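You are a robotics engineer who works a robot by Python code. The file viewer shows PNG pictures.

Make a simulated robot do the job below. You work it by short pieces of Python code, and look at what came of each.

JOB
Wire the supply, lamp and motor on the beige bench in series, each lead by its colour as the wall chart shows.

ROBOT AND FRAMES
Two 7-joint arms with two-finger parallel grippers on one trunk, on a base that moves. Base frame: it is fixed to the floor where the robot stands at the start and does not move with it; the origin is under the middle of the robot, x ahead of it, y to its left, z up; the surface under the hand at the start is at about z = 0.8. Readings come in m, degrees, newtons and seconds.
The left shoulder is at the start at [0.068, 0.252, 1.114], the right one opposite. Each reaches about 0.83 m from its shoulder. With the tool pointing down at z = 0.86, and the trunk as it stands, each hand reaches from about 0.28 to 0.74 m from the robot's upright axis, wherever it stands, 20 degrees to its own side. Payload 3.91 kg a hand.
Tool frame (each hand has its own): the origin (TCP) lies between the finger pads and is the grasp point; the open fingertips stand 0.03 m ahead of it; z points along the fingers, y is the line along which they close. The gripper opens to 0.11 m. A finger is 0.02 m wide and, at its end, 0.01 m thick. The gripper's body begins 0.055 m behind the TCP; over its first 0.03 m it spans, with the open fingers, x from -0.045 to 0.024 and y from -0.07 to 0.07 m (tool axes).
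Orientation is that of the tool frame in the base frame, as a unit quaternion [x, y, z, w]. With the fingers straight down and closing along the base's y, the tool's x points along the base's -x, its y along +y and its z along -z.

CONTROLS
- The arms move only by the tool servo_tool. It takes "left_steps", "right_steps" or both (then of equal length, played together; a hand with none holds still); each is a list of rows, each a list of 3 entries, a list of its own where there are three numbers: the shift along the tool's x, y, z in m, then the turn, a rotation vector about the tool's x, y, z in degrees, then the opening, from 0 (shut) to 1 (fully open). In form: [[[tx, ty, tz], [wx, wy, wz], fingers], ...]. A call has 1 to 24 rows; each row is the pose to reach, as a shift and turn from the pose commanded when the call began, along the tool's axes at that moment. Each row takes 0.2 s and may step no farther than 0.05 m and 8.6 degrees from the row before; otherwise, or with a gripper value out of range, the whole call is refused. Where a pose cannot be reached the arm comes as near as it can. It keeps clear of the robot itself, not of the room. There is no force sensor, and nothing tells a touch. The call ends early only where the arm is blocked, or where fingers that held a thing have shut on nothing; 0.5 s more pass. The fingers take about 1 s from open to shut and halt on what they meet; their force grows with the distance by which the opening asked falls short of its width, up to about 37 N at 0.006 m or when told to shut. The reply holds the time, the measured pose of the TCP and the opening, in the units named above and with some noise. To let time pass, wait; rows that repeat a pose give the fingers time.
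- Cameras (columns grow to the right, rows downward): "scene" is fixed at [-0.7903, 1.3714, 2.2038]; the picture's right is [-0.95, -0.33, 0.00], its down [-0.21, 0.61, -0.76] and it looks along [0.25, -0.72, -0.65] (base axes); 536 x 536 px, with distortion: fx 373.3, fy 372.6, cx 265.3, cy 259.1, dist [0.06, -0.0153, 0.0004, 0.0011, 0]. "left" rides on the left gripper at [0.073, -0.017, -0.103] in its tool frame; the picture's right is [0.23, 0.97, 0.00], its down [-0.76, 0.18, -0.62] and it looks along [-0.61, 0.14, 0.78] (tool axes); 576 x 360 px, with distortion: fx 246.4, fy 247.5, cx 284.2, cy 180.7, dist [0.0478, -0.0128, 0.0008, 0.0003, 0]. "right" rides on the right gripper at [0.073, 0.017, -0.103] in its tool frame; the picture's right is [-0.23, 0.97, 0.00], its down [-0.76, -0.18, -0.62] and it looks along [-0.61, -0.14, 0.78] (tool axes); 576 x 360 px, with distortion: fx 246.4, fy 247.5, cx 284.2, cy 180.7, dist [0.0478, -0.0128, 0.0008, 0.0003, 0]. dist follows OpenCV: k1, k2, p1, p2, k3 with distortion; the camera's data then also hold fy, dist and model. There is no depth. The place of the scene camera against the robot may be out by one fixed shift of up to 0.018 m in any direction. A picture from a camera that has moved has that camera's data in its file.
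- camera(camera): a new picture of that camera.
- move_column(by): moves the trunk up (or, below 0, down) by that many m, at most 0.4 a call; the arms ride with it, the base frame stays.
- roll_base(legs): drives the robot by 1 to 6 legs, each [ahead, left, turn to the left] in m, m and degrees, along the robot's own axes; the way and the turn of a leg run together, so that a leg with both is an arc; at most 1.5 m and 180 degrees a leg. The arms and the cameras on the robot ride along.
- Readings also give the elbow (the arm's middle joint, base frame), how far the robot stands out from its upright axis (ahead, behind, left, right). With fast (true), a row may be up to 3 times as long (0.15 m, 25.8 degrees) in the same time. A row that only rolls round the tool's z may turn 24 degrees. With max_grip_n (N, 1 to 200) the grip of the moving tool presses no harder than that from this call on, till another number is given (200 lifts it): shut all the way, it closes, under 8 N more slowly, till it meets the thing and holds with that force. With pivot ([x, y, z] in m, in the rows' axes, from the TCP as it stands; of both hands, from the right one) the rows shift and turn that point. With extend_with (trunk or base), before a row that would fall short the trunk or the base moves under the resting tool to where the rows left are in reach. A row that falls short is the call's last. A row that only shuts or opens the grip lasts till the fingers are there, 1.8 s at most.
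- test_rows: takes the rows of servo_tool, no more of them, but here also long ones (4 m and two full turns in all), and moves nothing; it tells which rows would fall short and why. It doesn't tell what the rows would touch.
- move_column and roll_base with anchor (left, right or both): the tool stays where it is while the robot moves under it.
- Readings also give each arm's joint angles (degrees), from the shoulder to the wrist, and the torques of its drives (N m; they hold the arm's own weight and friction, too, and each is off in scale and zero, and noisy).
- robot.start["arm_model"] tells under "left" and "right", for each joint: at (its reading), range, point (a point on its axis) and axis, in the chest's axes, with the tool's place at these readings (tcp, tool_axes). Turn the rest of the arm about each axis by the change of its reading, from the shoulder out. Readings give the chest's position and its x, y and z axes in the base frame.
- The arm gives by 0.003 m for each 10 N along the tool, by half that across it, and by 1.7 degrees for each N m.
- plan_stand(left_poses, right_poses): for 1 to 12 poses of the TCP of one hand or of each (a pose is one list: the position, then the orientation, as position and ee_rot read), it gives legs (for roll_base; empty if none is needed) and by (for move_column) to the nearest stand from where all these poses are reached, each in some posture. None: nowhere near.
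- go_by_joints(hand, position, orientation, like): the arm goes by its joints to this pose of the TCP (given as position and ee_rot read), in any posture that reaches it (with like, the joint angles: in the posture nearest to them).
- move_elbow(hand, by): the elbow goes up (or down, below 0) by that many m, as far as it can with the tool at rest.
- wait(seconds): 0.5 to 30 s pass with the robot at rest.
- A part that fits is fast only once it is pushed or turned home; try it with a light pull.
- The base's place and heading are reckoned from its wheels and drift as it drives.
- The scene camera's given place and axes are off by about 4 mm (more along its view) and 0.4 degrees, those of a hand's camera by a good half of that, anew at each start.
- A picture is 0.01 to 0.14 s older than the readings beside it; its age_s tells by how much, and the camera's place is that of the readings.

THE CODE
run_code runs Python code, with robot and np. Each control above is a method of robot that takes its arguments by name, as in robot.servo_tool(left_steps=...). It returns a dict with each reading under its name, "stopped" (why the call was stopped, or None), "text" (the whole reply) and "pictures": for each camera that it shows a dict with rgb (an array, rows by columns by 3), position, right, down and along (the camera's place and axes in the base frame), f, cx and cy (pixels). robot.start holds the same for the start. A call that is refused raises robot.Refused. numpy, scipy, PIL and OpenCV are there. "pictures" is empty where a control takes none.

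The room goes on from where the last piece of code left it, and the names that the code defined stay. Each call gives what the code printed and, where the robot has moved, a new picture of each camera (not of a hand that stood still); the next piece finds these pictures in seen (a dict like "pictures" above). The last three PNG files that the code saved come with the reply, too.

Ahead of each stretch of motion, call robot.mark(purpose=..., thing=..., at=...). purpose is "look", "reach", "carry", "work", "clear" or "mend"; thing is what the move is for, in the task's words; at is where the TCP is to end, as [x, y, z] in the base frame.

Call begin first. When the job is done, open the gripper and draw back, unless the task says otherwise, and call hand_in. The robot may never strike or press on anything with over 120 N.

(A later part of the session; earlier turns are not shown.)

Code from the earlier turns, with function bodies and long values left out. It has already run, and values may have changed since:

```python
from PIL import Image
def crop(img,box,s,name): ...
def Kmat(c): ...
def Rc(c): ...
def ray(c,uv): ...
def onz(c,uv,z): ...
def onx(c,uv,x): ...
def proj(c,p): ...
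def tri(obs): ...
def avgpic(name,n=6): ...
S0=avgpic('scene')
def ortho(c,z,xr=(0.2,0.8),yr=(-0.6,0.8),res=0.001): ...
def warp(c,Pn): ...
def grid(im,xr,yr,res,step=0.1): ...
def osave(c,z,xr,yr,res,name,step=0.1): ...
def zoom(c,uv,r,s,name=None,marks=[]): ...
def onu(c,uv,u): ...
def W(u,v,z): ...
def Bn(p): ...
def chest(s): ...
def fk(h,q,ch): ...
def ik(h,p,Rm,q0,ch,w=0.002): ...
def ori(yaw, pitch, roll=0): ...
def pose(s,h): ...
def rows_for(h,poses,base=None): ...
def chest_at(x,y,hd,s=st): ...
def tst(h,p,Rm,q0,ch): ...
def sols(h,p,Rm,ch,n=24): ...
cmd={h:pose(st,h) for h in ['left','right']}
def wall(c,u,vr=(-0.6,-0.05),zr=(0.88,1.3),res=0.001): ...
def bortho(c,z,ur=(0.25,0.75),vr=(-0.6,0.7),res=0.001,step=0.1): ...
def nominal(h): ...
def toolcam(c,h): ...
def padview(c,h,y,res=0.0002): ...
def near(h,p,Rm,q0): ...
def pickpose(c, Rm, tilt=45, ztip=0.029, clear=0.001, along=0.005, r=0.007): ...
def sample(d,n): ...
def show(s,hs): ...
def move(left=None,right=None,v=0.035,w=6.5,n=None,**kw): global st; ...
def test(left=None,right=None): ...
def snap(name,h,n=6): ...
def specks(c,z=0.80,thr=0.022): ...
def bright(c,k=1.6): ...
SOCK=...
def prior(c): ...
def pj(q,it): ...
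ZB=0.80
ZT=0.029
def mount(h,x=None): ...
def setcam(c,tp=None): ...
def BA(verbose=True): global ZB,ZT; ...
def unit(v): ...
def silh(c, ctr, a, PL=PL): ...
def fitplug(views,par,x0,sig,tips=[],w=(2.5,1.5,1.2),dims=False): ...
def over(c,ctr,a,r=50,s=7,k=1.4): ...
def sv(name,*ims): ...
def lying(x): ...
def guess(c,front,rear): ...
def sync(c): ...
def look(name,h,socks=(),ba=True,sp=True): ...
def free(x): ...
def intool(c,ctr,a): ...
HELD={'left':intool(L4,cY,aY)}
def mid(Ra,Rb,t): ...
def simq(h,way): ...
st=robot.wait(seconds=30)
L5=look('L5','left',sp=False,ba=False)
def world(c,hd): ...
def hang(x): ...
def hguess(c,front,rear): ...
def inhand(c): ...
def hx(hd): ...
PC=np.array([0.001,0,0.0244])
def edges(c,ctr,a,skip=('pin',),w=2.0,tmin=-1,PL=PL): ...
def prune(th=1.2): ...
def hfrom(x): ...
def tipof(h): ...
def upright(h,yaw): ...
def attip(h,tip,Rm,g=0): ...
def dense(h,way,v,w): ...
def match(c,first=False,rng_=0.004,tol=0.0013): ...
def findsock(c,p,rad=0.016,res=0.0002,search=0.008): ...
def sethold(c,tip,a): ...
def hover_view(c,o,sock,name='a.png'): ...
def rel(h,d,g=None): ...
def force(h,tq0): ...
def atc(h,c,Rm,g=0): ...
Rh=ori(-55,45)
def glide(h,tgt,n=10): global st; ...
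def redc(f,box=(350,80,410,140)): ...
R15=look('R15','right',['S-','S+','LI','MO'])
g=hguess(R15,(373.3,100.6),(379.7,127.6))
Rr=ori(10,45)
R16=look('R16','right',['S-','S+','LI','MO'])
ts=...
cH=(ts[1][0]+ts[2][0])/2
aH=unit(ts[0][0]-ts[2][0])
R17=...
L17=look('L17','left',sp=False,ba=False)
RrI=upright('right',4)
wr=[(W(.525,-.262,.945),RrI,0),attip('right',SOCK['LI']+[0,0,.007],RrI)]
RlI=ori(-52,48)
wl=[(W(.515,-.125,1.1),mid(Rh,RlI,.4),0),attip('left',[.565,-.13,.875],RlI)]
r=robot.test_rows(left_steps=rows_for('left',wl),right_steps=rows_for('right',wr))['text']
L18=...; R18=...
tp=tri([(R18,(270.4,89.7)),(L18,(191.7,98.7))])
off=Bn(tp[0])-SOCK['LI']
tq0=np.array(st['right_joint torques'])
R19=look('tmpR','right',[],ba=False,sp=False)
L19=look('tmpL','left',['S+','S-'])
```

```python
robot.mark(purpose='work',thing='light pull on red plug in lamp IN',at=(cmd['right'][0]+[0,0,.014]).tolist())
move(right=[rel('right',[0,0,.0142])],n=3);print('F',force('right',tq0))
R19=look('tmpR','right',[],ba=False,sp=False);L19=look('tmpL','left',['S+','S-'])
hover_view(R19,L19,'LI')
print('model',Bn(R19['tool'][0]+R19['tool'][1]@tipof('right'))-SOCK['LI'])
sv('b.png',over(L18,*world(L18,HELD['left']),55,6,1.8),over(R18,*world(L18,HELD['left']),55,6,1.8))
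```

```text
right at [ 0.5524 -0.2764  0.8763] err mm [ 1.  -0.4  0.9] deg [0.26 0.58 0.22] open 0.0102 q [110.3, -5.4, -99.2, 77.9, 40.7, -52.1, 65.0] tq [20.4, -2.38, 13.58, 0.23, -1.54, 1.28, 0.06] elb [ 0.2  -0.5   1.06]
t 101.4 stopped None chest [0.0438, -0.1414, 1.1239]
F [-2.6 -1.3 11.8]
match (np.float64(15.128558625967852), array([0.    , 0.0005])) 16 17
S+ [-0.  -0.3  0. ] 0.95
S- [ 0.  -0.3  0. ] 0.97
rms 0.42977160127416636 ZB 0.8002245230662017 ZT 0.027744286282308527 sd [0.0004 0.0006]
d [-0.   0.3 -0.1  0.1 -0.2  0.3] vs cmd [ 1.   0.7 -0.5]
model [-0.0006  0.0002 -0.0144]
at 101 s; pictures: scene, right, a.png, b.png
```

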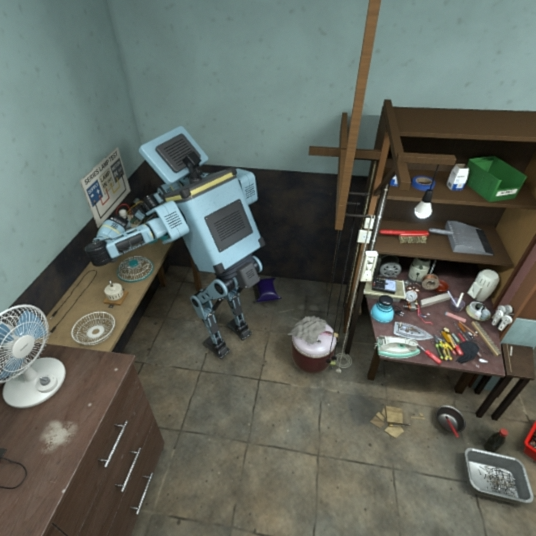

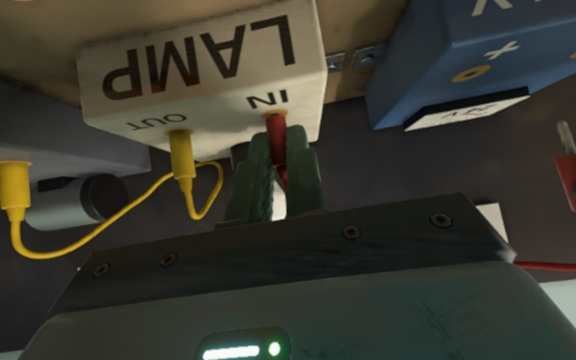

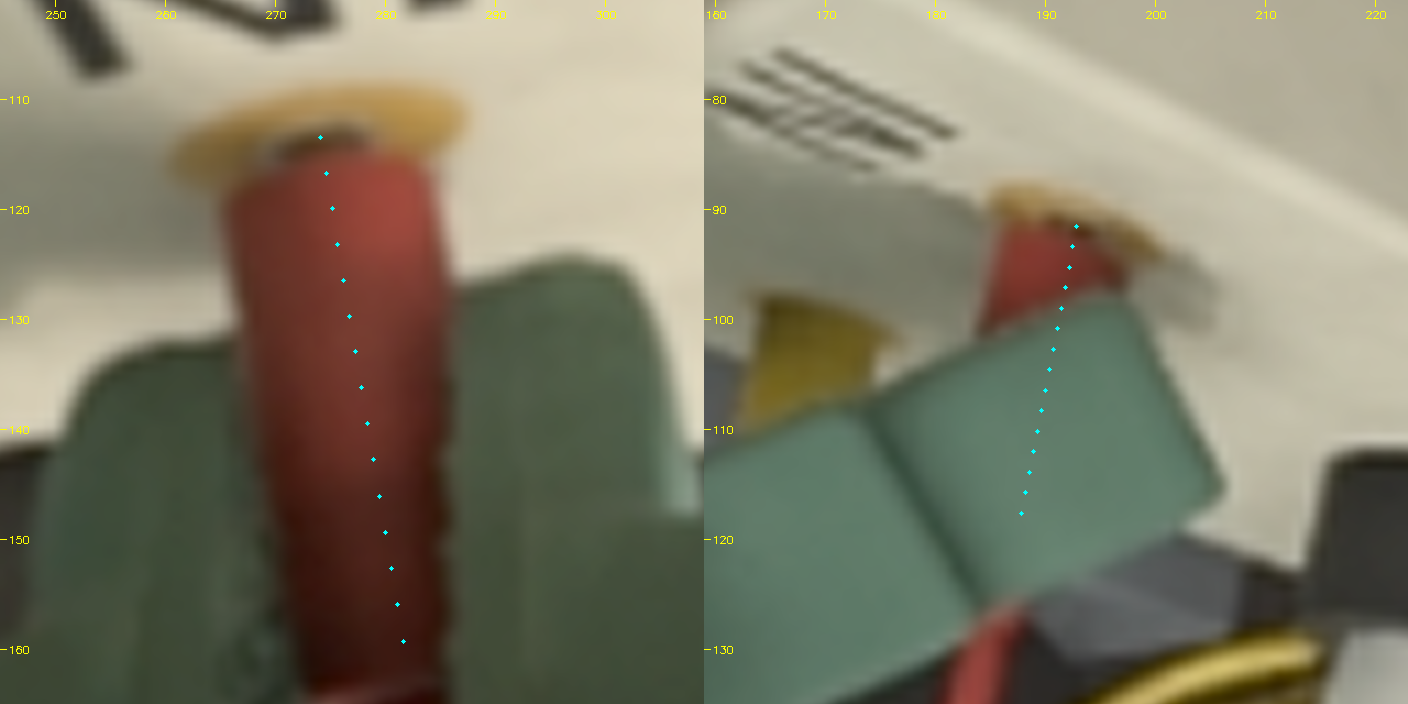

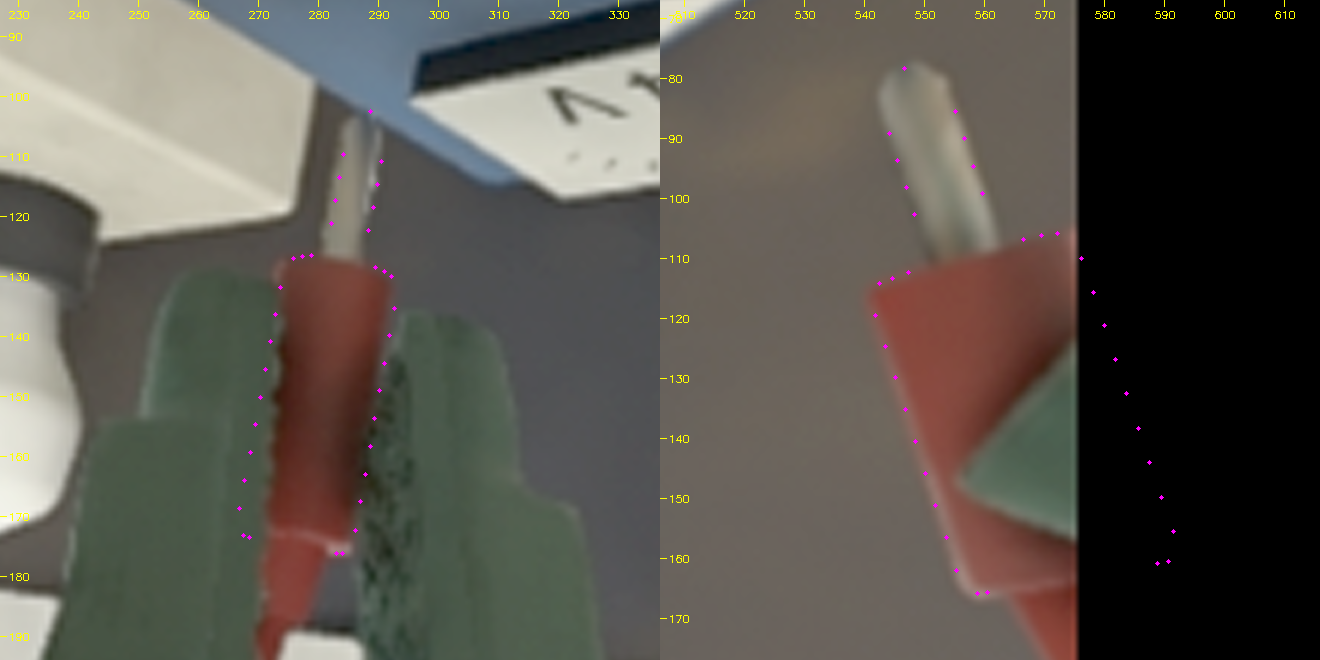

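```python
robot.mark(purpose='mend',thing='red plug in lamp IN',at=(cmd['right'][0]+[0,0,.019]).tolist())
move(right=[rel('right',[0,0,.019])],n=5);print('F',force('right',tq0));print(st['text'])
R20=look('R20','right',['LI','S+'],ba=False);L20=look('L20','left',['S+','S-','LI'])
hover_view(R20,L20,'LI')
print('model',Bn(R20['tool'][0]+R20['tool'][1]@tipof('right'))-SOCK['LI'])
```

```text
right at [ 0.5525 -0.2762  0.894 ] err mm [ 1.1 -0.2 -0.4] deg [ 0.2  -0.05  0.22] open 0.0102 q [111.5, -4.9, -97.9, 79.3, 41.3, -53.4, 64.6] tq [15.21, -2.61, 9.38, 0.17, -0.42, 0.37, 0.06] elb [ 0.19 -0.5   1.07]
t 103.5 stopped None chest [0.0435, -0.1413, 1.1239]
F [-2.1 -0.2  1.1]
t: 103.5
left_position: [0.5604, -0.0228, 0.9222]
left_ee_rot: [0.335, 0.85, -0.149, 0.379]
left_opening: 0.011
left_joint angles: [81.7, 86.9, -66.0, 136.1, 45.2, -44.4, 48.3]
left_joint torques: [8.58, 6.7, 8.63, 1.09, -0.43, 0.56, 0.08]
left_elbow: [0.3492, 0.3596, 1.0941]
right_position: [0.5889, -0.1864, 0.894]
right_ee_rot: [-0.102, 0.908, 0.043, 0.405]
right_opening: 0.0102
right_joint angles: [111.5, -4.9, -97.9, 79.3, 41.3, -53.4, 64.6]
right_joint torques: [15.21, -2.61, 9.38, 0.17, -0.42, 0.37, 0.06]
right_elbow: [0.2698, -0.4644, 1.0676]
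right joints allow a turn about the tool's z of: [150.0, -90.0]
trunk travel left (down, up): [-0.378, 0.136]
robot x, y, heading: [-0.0043, -0.1193, -25.4]
stands out: [0.594, 0.298, 0.652, 0.311]
chest position: [0.0435, -0.1413, 1.1239]
chest axes: [[0.7935, -0.374, -0.4801], [0.4263, 0.9046, 0.0], [0.4343, -0.2047, 0.8772]]
LI [0.5 0.5 0. ] 0.93
S+ [0.4 0.9 0. ] 0.95
match (np.float64(13.728333809459025), array([0.    , 0.0015])) 16 19
S+ [ 0.2 -0.5  0. ] 0.95
S- [ 0.1 -0.5  0. ] 0.97
LI [ 0.3 -0.8  0. ] 0.85
rms 0.4228511526174748 ZB 0.8002821588926302 ZT 0.027727063277495117 sd [0.0004 0.0006]
d [-0.1  0.2 -0.1  0.6 -0.2 -0. ] vs cmd [ 0.6  0.8 -0.6]
model [-0.0006  0.0002  0.003 ]
at 104 s; pictures: scene, right, a.png
```

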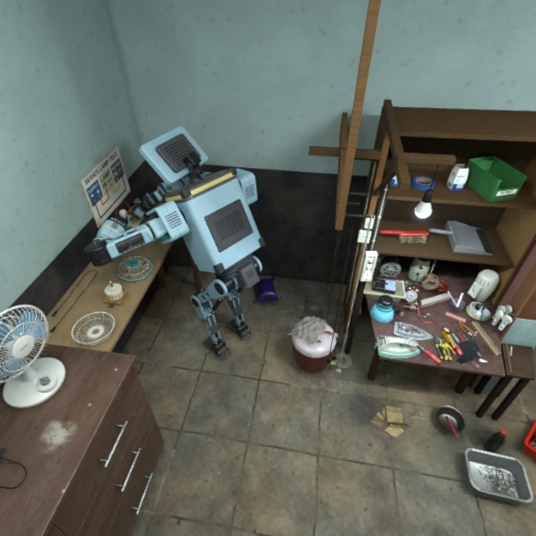

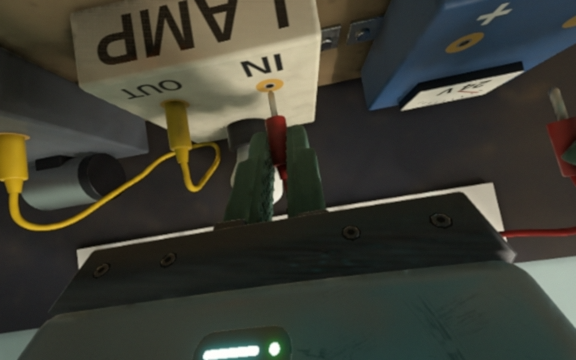

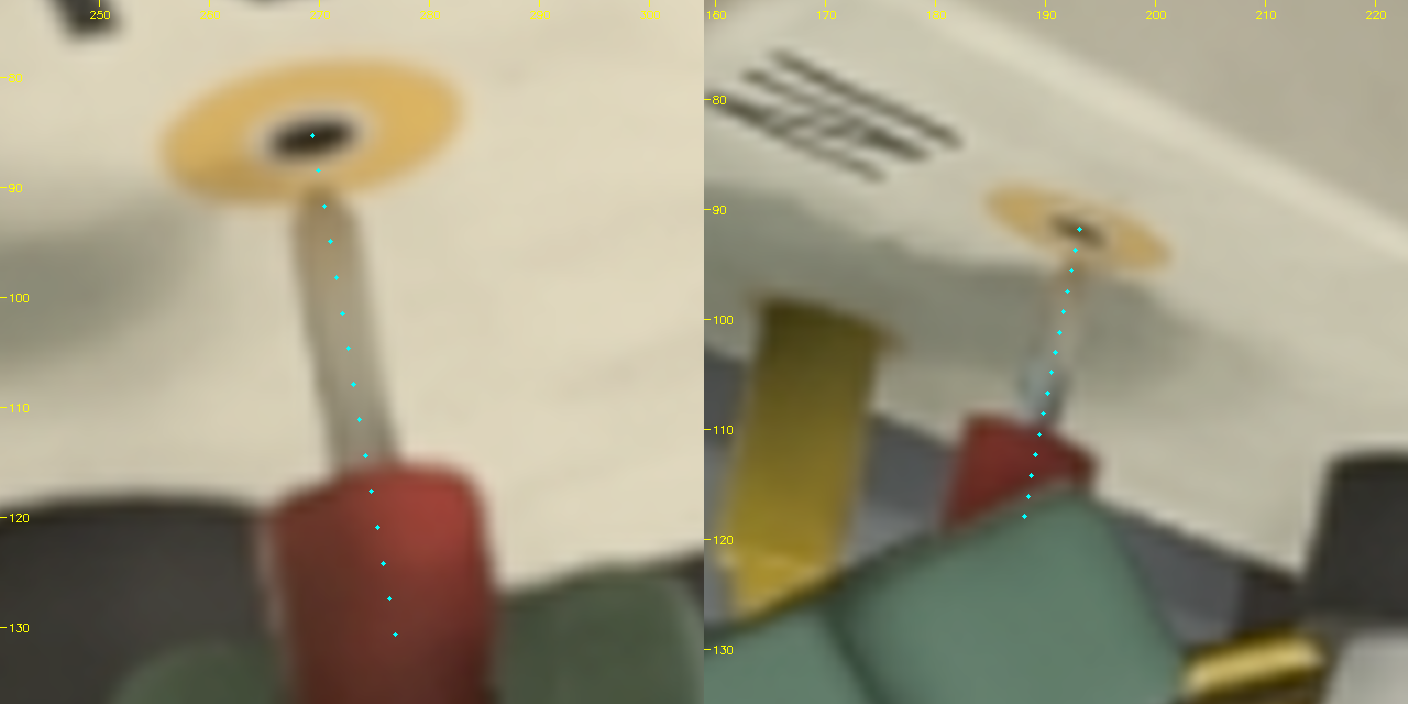

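```python
robot.mark(purpose='work',thing='red plug into lamp IN',at=(cmd['right'][0]-[0,0,.021]).tolist())
tq0=np.array(st['right_joint torques'])
move(right=[rel('right',[.0003,0,-.031])],n=7);print('F',force('right',tq0))
Ra_=look('tmpR','right',[],ba=False,sp=False);La_=look('tmpL','left',['S+','S-'])
hover_view(Ra_,La_,'LI')
d=Bn(Ra_['tool'][0]+Ra_['tool'][1]@tipof('right'))-SOCK['LI'];print('model',d)
if d[2]<-.0168:
    robot.mark(purpose='work',thing='light pull on red plug in lamp IN',at=(cmd['right'][0]+[0,0,.011]).tolist())
    move(right=[rel('right',[0,0,.0112])],n=3);print('F',force('right',tq0))
    Rb_=look('tmpR','right',[],ba=False,sp=False);Lb_=look('tmpL','left',['S+','S-'])
    hover_view(Rb_,Lb_,'LI','b.png')
    print('model',Bn(Rb_['tool'][0]+Rb_['tool'][1]@tipof('right'))-SOCK['LI'])
```

```text
right at [ 0.5511 -0.2762  0.8731] err mm [-0.6 -0.2  9.7] deg [ 0.05 -0.71 -0.  ] open 0.0102 q [109.8, -5.2, -99.7, 78.2, 38.3, -51.5, 66.5] tq [7.04, -2.52, 2.14, -0.28, 0.98, -0.57, -0.02] elb [ 0.2  -0.5   1.06]
t 105.1 stopped None chest [0.0432, -0.1422, 1.1226]
F [  2.7   1.5 -18.1]
match (np.float64(13.73204011780786), array([0.   , 0.001])) 15 15
S+ [ 0.1 -0.8  0. ] 0.95
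S- [ 0.  -0.7  0. ] 0.97
rms 0.4264840486001379 ZB 0.800316173541842 ZT 0.027696816366419727 sd [0.0004 0.0006]
d [ 0.1  0.4 -0.2  0.2 -0.3 -0.2] vs cmd [-0.2  0.9 -0.3]
model [-0.0005  0.0001 -0.0179]
right at [ 0.5519 -0.2752  0.8729] err mm [ 0.3  0.8 -1.7] deg [0.19 0.67 0.38] open 0.0102 q [110.2, -5.4, -99.2, 77.9, 40.5, -52.1, 65.1] tq [20.53, -3.09, 13.5, -0.18, -1.5, 1.08, -0.02] elb [ 0.2  -0.5   1.06]
t 106.8 stopped None chest [0.0458, -0.1413, 1.1235]
F [ 2.4 -0.   9.8]
match (np.float64(14.665351916854693), array([0.    , 0.0005])) 16 16
S+ [ 0.5 -0.6  0. ] 0.96
S- [ 0.5 -0.4  0. ] 0.97
rms 0.4219734528114076 ZB 0.8002868657586683 ZT 0.027736828786502764 sd [0.0004 0.0006]
d [-0.1  0.2 -0.3 -0.4 -0.  -0.1] vs cmd [ 1.2  0.8 -0.7]
model [-0.0005  0.001  -0.0173]
at 107 s; pictures: scene, right, a.png, b.png
```

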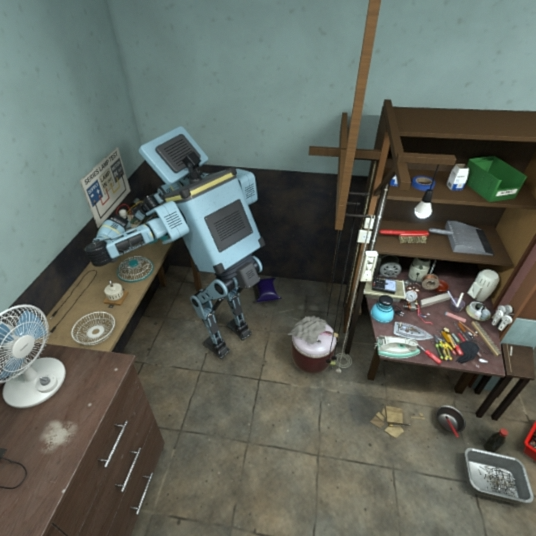

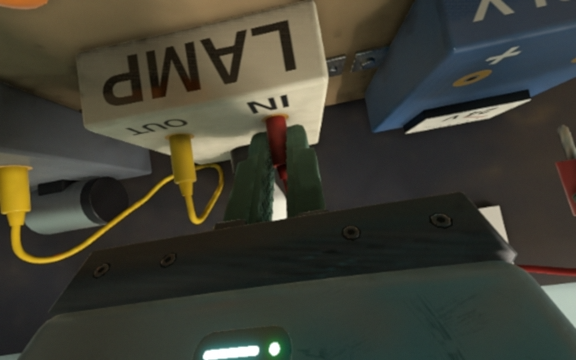

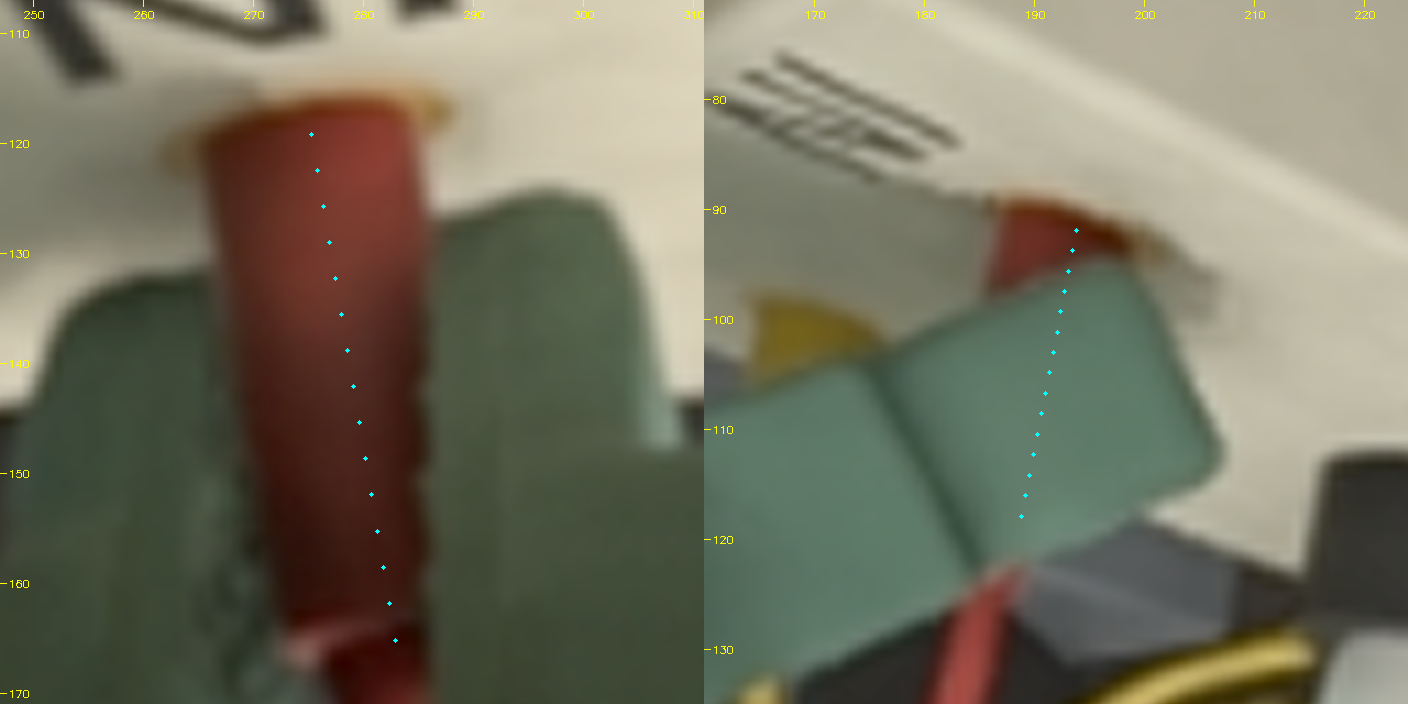

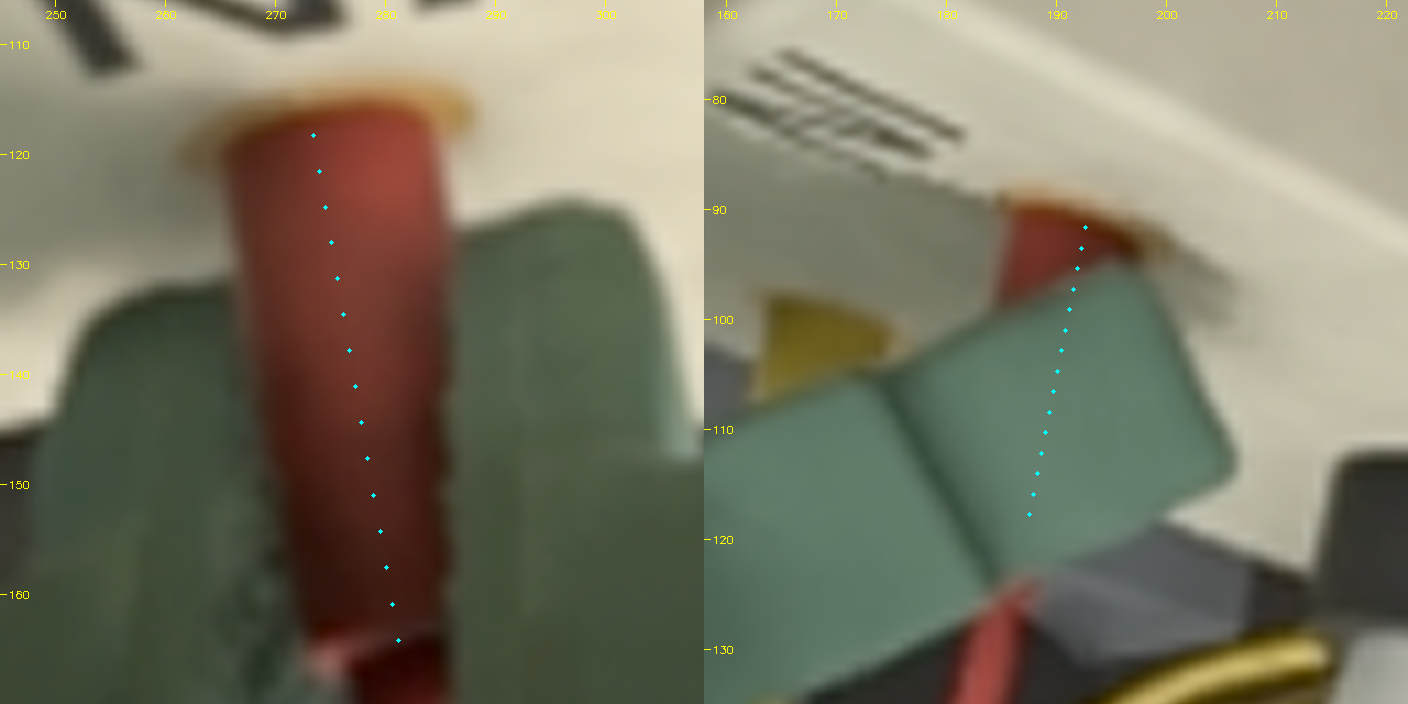

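```python
tp=tri([(L18,(288,102.5)),(R18,(547.7,78))]);print(tp[1])
sethold(L18,tp[0],world(L18,HELD['left'])[1])
pr_=W(.47,-.31,.93)
robot.mark(purpose='clear',thing='red plug in lamp IN',at=pr_.tolist())
move(right=[rel('right',[0,0,-.003],.3)],n=1)
move(right=[rel('right',[-.035,-.002,.018]),(pr_,ori(28,45),.3)],v=.025)
sync(Lb_)
RlI=upright('left',-48)
robot.mark(purpose='carry',thing='red lead to supply +',at=attip('left',SOCK['S+']-[0,0,.018],RlI)[0].tolist())
move(left=[attip('left',SOCK['S+']+[0,0,.006],RlI)],v=.02)
L21=look('L21','left',['S+','S-'],ba=False);R21=look('R21','right',['S+','S-'])
hover_view(L21,R21,'S+')
sv('b.png',over(L21,*world(L21,HELD['left']),55,6),over(R21,*world(L21,HELD['left']),40,8))
```

```text
[5.2441329617923445e-05, 5.244132961778123e-05]
[np.float64(-0.0037767346547725733), np.float64(3.6511297548095886e-05), np.float64(0.028730719121165833), np.float64(0.7980560647401747), np.float64(0.012308367009629107)]
right at [ 0.5526 -0.2754  0.8721] err mm [0.9 0.6 0.5] deg [0.09 0.05 0.27] open 0.0335 q [109.7, -5.2, -99.3, 78.0, 39.4, -51.8, 65.6] tq [15.1, -2.53, 9.17, 0.57, -0.47, 0.37, 0.03] elb [ 0.2  -0.5   1.06]
t 108.3 stopped None chest [0.0446, -0.143, 1.1228]
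right at [ 0.4717 -0.311   0.9291] err mm [ 1.7 -1.  -0.9] deg [ 0.23 -0.08  0.04] open 0.0335 q [121.0, 13.2, -101.4, 99.4, 63.5, -39.6, 38.7] tq [15.64, -0.69, 9.9, -0.78, -0.17, 0.64, 0.02] elb [ 0.14 -0.59  1.12]
t 110.1 stopped None chest [0.0451, -0.1431, 1.123]
left at [ 0.5494 -0.1485  0.8966] err mm [-2.2 -0.9  0.7] deg [-0.11  0.09 -0.02] open 0.011 q [86.6, 76.2, -72.6, 133.1, 38.7, -53.8, 56.7] tq [10.04, 4.92, 8.35, 1.81, -0.71, 0.32, 0.13] elb [0.44 0.26 1.07]
t 111.3 stopped None chest [0.0452, -0.1432, 1.1226]
match (np.float64(11.016661190849424), array([ 0.001, -0.001])) 14 15
S+ [-0.6 -0.6  0. ] 0.96
S- [-0.4 -0.7  0. ] 0.98
match (np.float64(8.487403633596422), array([-0.001 , -0.0005])) 9 19
S+ [1.  0.2 0. ] 0.81
S- [1.  0.5 0. ] 0.79
rms 0.4170951074481889 ZB 0.8003289630503739 ZT 0.02769390225505658 sd [0.0004 0.0006]
d [-0.3  0.  -0.4  0.   0.1  0.4] vs cmd [ 0.8 -0.1 -1.9]
at 111 s; pictures: scene, right, left, a.png, b.png
```

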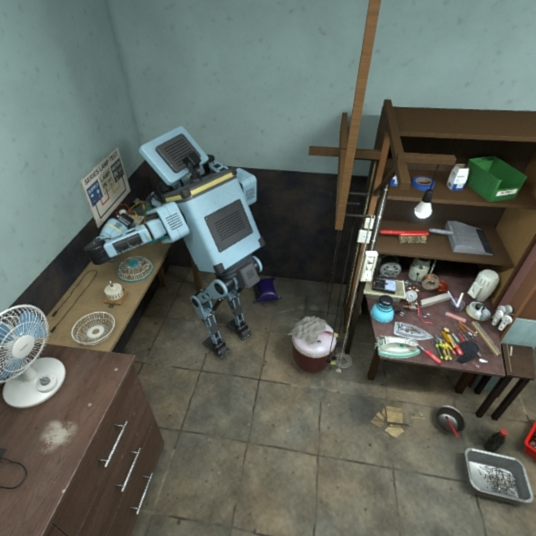

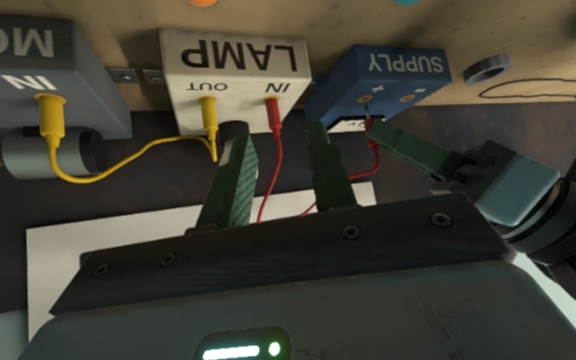

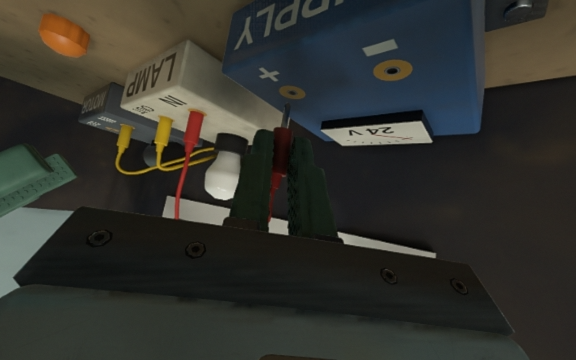

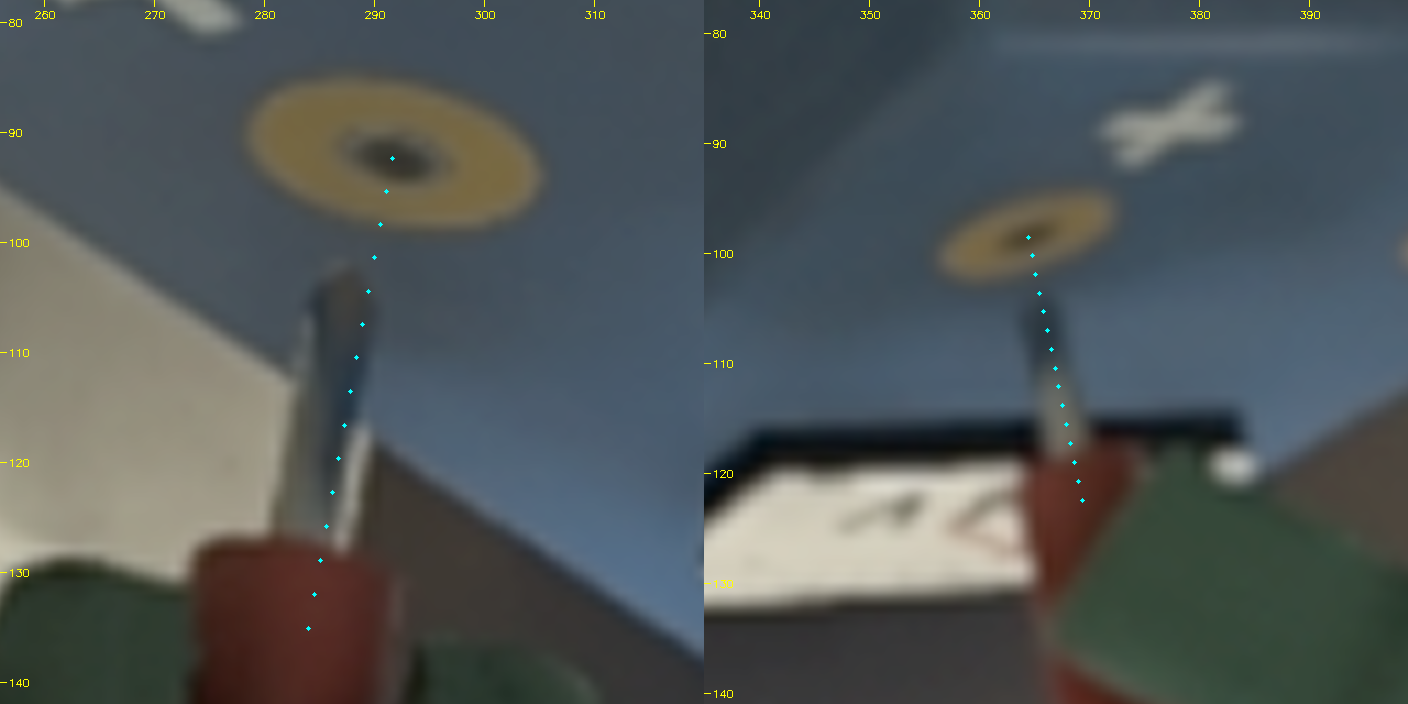

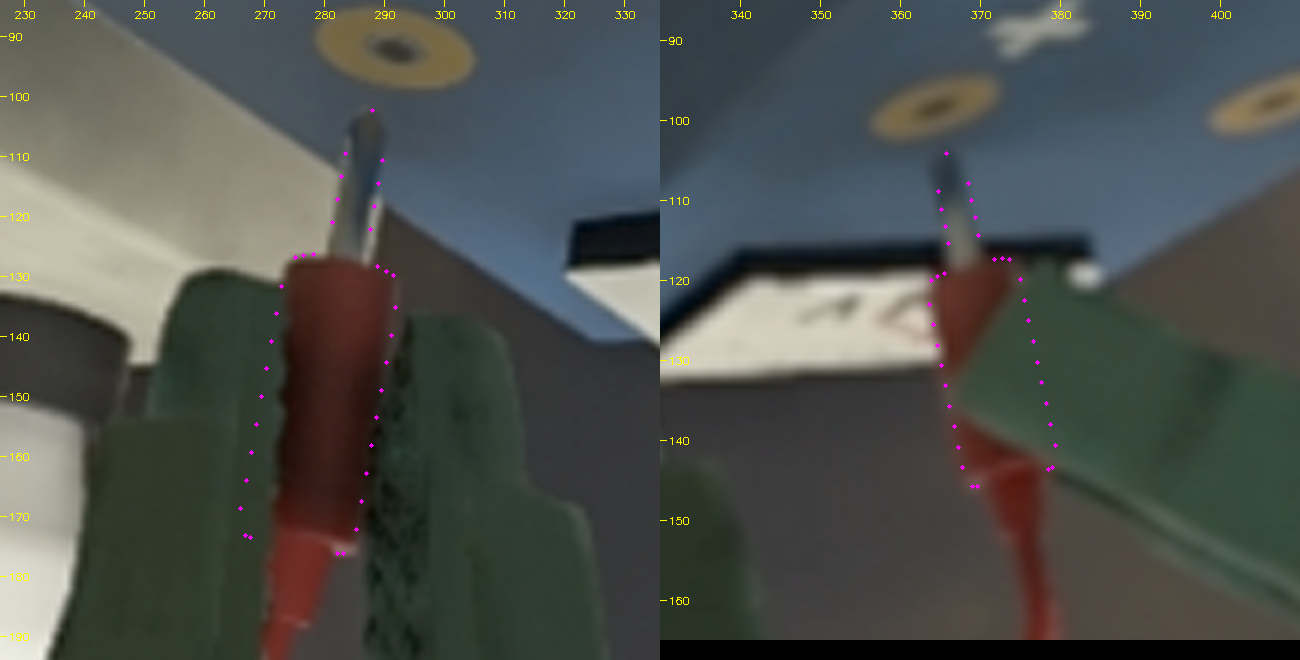

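```python
tp=tri([(L21,(287.8,102)),(R21,(365.1,104))]);off=Bn(tp[0])-SOCK['S+'];print(off,tp[1])
sethold(L21,tp[0],world(L21,HELD['left'])[1])
robot.mark(purpose='work',thing='red plug into supply +',at=(cmd['left'][0]-[0,0,.024]).tolist())
tq0=np.array(st['left_joint torques'])
move(left=[rel('left',[-off[0],-off[1],-.004]),rel('left',[-off[0],-off[1],-off[2]-.018-.010])],n=8);print('F',force('left',tq0))
La_=look('tmpL','left',['S-'],ba=False);Ra_=look('tmpR','right',['S-'])
hover_view(La_,Ra_,'S+')
d=Bn(La_['tool'][0]+La_['tool'][1]@tipof('left'))-SOCK['S+'];print('model',d)
```

```text
[-0.0007 -0.0011  0.0067] [0.00010137401746192544, 0.00010137401746200162]
[np.float64(-0.003907086440173168), np.float64(-3.367090439019404e-05), np.float64(0.02936904348980719), np.float64(0.7980560647401748), np.float64(0.012308367009629095)]
left at [ 0.5511 -0.148   0.871 ] err mm [-1.2 -1.6  9.7] deg [-0.13 -1.23  0.09] open 0.011 q [82.3, 75.7, -73.6, 131.4, 31.9, -50.1, 59.4] tq [2.57, 5.43, 0.69, 0.09, 1.17, -0.77, 0.12] elb [0.43 0.26 1.05]
t 113.1 stopped None chest [0.0416, -0.1424, 1.1239]
F [ -2.    3.1 -16.5]
match (np.float64(7.670385450229179), array([0.   , 0.001])) 8 11
S- [-0.3 -0.8  0. ] 0.95
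match (np.float64(15.403919413566165), array([-0.0005, -0.0005])) 17 18
S- [0.2 0.  0. ] 0.78
rms 0.4157858006240613 ZB 0.8003867105988952 ZT 0.027589561069182814 sd [0.0003 0.0006]
d [-0.1 -0.2  0.  -0.8 -0.1  0.5] vs cmd [-0.3  0.  -1.6]
model [ 0.0006 -0.0004 -0.0188]
at 113 s; pictures: scene, left, a.png
```

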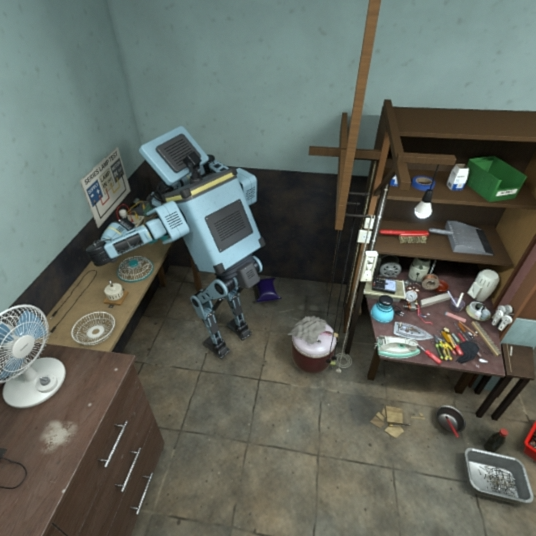

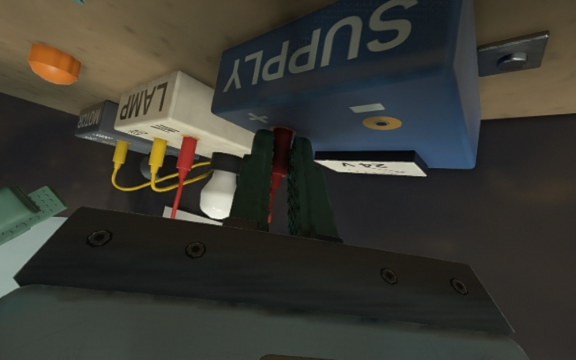

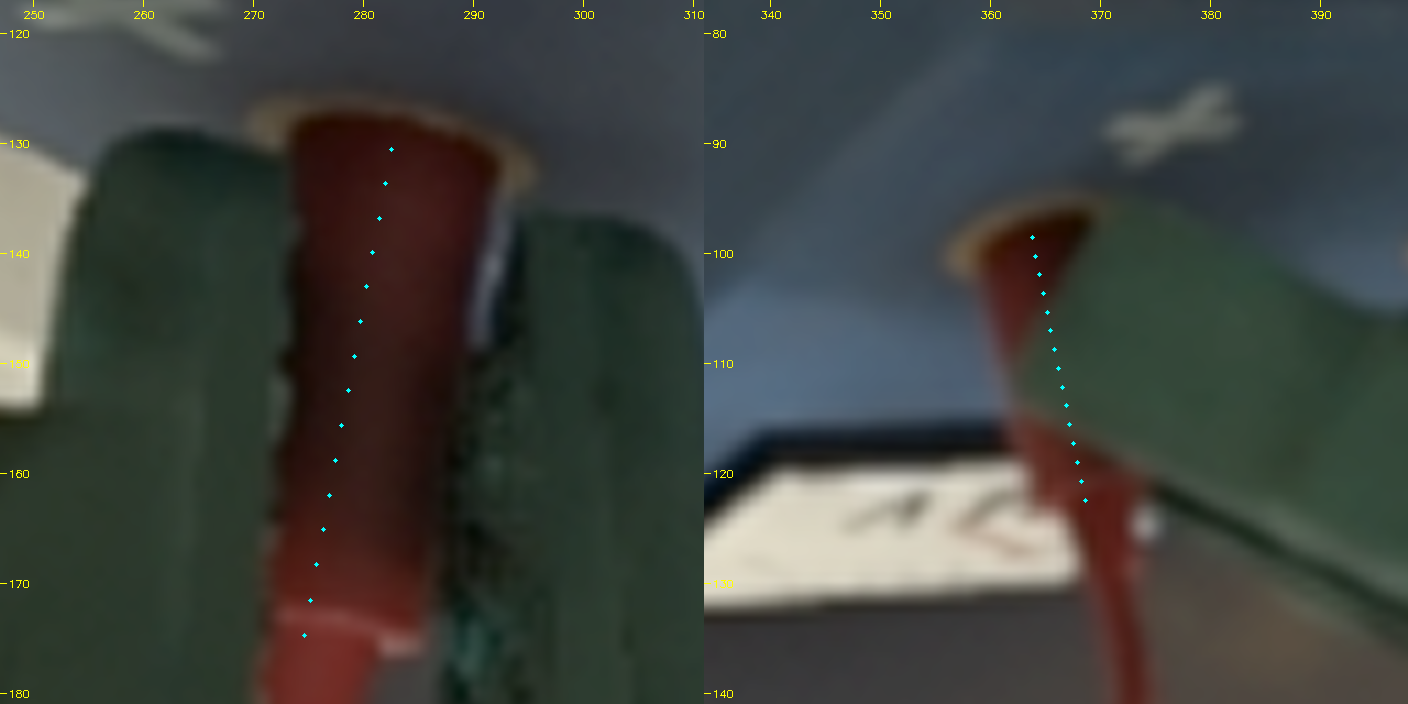

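```python
robot.mark(purpose='work',thing='light pull on red plug in supply +',at=(cmd['left'][0]+[0,0,.0105]).tolist())
move(left=[rel('left',[0,0,.0104])],n=3);print('F',force('left',tq0))
La_=look('tmpL','left',['S-'],ba=False);Ra_=look('tmpR','right',['S-'])
hover_view(La_,Ra_,'S+')
d=Bn(La_['tool'][0]+La_['tool'][1]@tipof('left'))-SOCK['S+'];print('model',d)
S3=avgpic('scene',10)
Image.fromarray(np.vstack([bortho(S3,.805),bortho(S0,.805)])).save('b.png')
```

```text
left at [ 0.552  -0.1471  0.8724] err mm [-0.3 -0.6  0.7] deg [ 0.02 -0.14 -0.15] open 0.011 q [82.9, 75.6, -73.4, 131.4, 33.9, -50.9, 58.4] tq [10.74, 6.75, 8.55, 1.79, -0.44, 0.04, 0.03] elb [0.43 0.26 1.05]
t 113.9 stopped None chest [0.0455, -0.143, 1.1234]
F [-1.2  4.8  3.1]
match (np.float64(11.123216733345043), array([-0.001,  0.002])) 12 13
S- [ 2.  -1.1  0. ] 0.96
match (np.float64(15.6121781746176), array([0.   , 0.001])) 19 20
S- [-0.5 -1.3  0. ] 0.78
rms 0.4144104774127718 ZB 0.8003258027442159 ZT 0.027750361162000595 sd [0.0003 0.0006]
d [-0.3  0.   0.2  0.4 -0.   0.3] vs cmd [ 0.9 -0.6 -2.2]
model [ 0.0005 -0.0003 -0.0187]
at 114 s; pictures: scene, a.png, b.png
```

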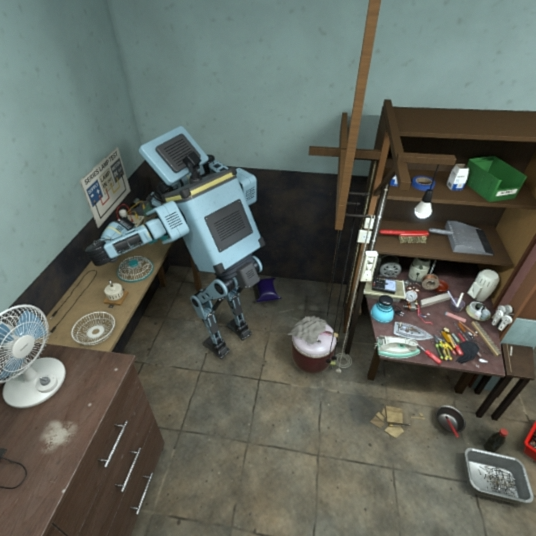

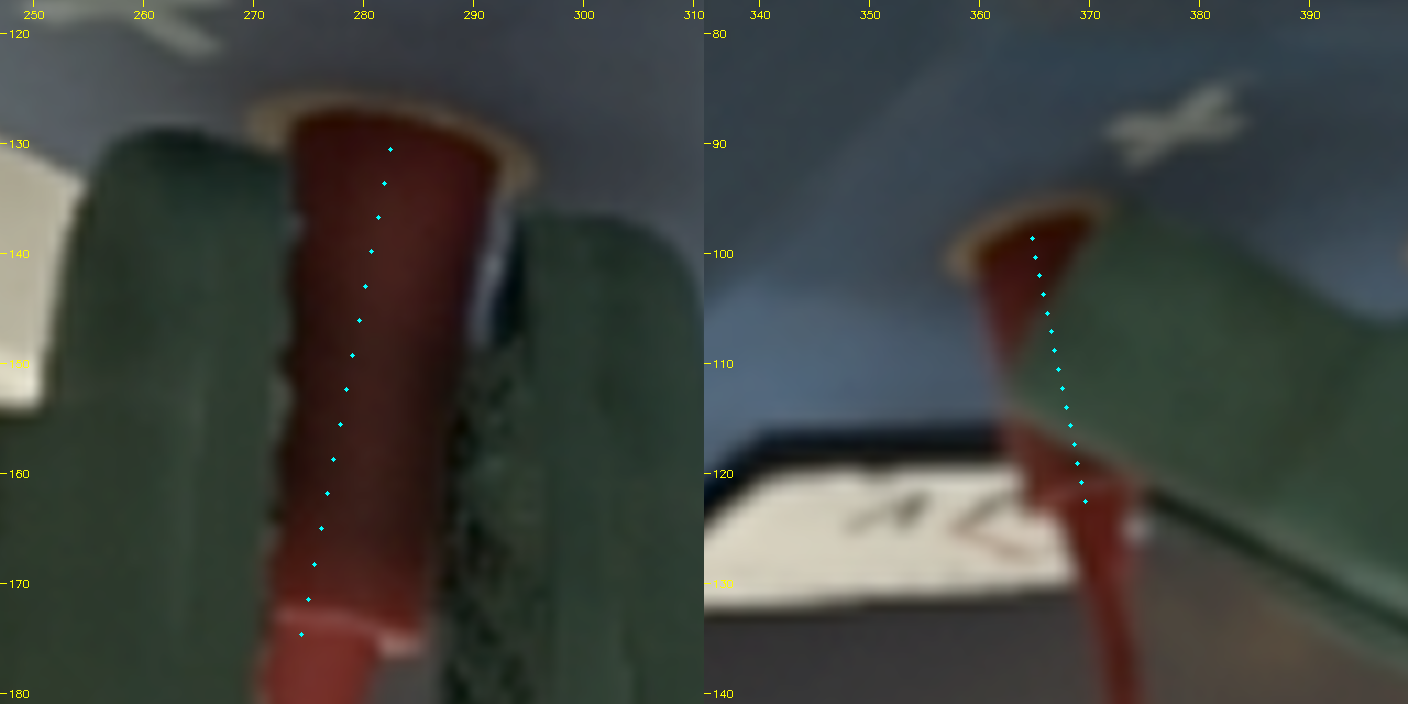

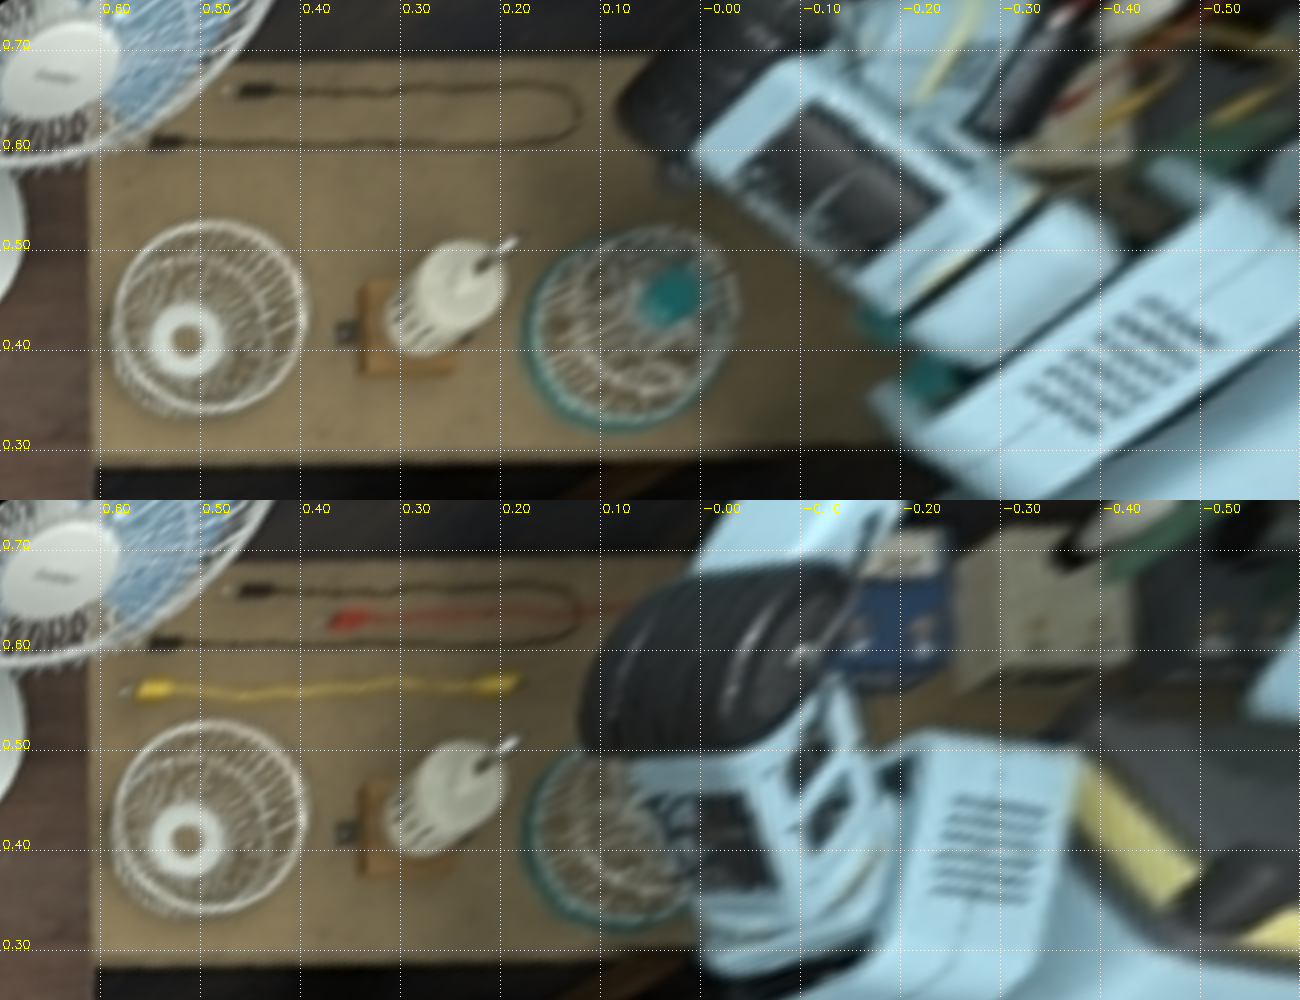

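```python
move(left=[rel('left',[0,0,.002])],n=1);print('F',force('left',tq0))
La_=look('tmpL','left',['S-'],ba=False);Ra_=look('tmpR','right',['S-'])
hover_view(La_,Ra_,'S+')
d=Bn(La_['tool'][0]+La_['tool'][1]@tipof('left'))-SOCK['S+'];print('model',d)
cB=W(.586,.546,ZB+.006)
RpB=ori(-91,-45,1)
preB=pickpose(cB,RpB,ztip=ZT,r=.006)+W(-.004,-.005,.03)
Rl0=cmd['left'][1];p0=cmd['left'][0]
wl=[(p0+W(-.022,.028,.02),Rl0,.3),(W(.535,-.03,.95),mid(Rl0,RpB,.12),.3),(W(.555,.2,.95),mid(Rl0,RpB,.5),.25),(W(.575,.43,.9),mid(Rl0,RpB,.85),.22),(preB,RpB,.22)]
wr=[(cmd['right'][0]+W(-.003,-.004,.001),cmd['right'][1],.3),(W(.45,-.35,.94),cmd['right'][1],.3),(W(.44,-.46,.95),ori(25,45),.3),(W(.44,-.57,.95),ori(23,45),.3),(W(.44,-.61,.95),ori(22,45),.3)]
simq('left',wl);simq('right',wr)
TT=None;T_=list(dense('left',wl,.04,7)[0]);print(T_)
test(left=wl,right=wr)
print('right wall',[Bn(tri(o)[0]) for o in ([(L5,(212,121)),(L17,(196,118))],)])
```

```text
left at [ 0.5522 -0.1472  0.8725] err mm [-0.1 -0.7 -1.2] deg [ 0.15  0.22 -0.13] open 0.011 q [83.0, 75.5, -73.3, 131.4, 34.4, -51.1, 58.1] tq [12.13, 6.9, 10.66, 2.38, -0.92, 0.23, 0.06] elb [0.43 0.26 1.05]
t 114.3 stopped None chest [0.0457, -0.143, 1.1235]
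F [-1.5  5.1  7.6]
match (np.float64(12.92646365823071), array([-0.0005,  0.0015])) 14 15
S- [ 1.6 -0.9  0. ] 0.96
match (np.float64(14.567120055870541), array([0.    , 0.0005])) 16 17
S- [-0.5 -1.4  0. ] 0.78
rms 0.4133227363466688 ZB 0.800322803058558 ZT 0.0277537029882687 sd [0.0003 0.0006]
d [-0.3  0.2  0.2  0.2 -0.   0.6] vs cmd [ 1.2 -0.4 -2.1]
model [ 0.0005 -0.0002 -0.0187]
[ 83.  83. -73. 139.  36. -51.  59.] 0.0 elb [0.41 0.29 1.08] wr [ 0.44 -0.02  1.03] z [ 0.47 -0.54 -0.7 ]
[ 89. 100. -65. 139.  71. -52.  28.] 0.0 elb [0.35 0.34 1.14] wr [0.46 0.05 1.1 ] z [ 0.39 -0.43 -0.81]
[ 87. 116. -65. 119.  92. -74. -28.] 0.0 elb [0.27 0.36 1.19] wr [0.53 0.19 1.14] z [ 0.15  0.05 -0.99]
[ 73. 115. -76.  94.  74. -69. -58.] 0.0 elb [0.29 0.35 1.2 ] wr [0.57 0.33 1.06] z [ 0.03  0.53 -0.85]
[ 67. 107. -84.  78.  64. -60. -63.] 0.0 elb [0.33 0.34 1.17] wr [0.58 0.39 0.99] z [ 0.02  0.71 -0.71]
[ 121.   14. -101.  101.   64.  -40.   38.] 0.0 elb [ 0.14 -0.6   1.12] wr [ 0.35 -0.38  1.07] z [ 0.62  0.33 -0.71]
[ 123.   21. -102.  104.   67.  -39.   34.] 0.0 elb [ 0.11 -0.62  1.13] wr [ 0.33 -0.41  1.07] z [ 0.62  0.33 -0.71]
[ 123.   33. -101.  102.   81.  -37.   15.] 0.0 elb [ 0.05 -0.66  1.13] wr [ 0.32 -0.52  1.08] z [ 0.64  0.3  -0.71]
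[118.  40. -94.  91.  97. -41. -10.] 0.0 elb [ 0.01 -0.68  1.11] wr [ 0.32 -0.62  1.08] z [ 0.65  0.28 -0.71]
[117.  41. -92.  85. 102. -43. -19.] 0.0 elb [ 0.01 -0.68  1.1 ] wr [ 0.32 -0.66  1.08] z [ 0.66  0.26 -0.71]
[np.float64(0.0), np.float64(1.0210288928331062), np.float64(3.6459333190039995), np.float64(9.417631509311597), np.float64(15.323137414820454), np.float64(17.8893262948827)]
every row is in reach
right wall [array([ 0.6788, -0.7974,  1.0052])]
at 114 s; pictures: scene, a.png
```

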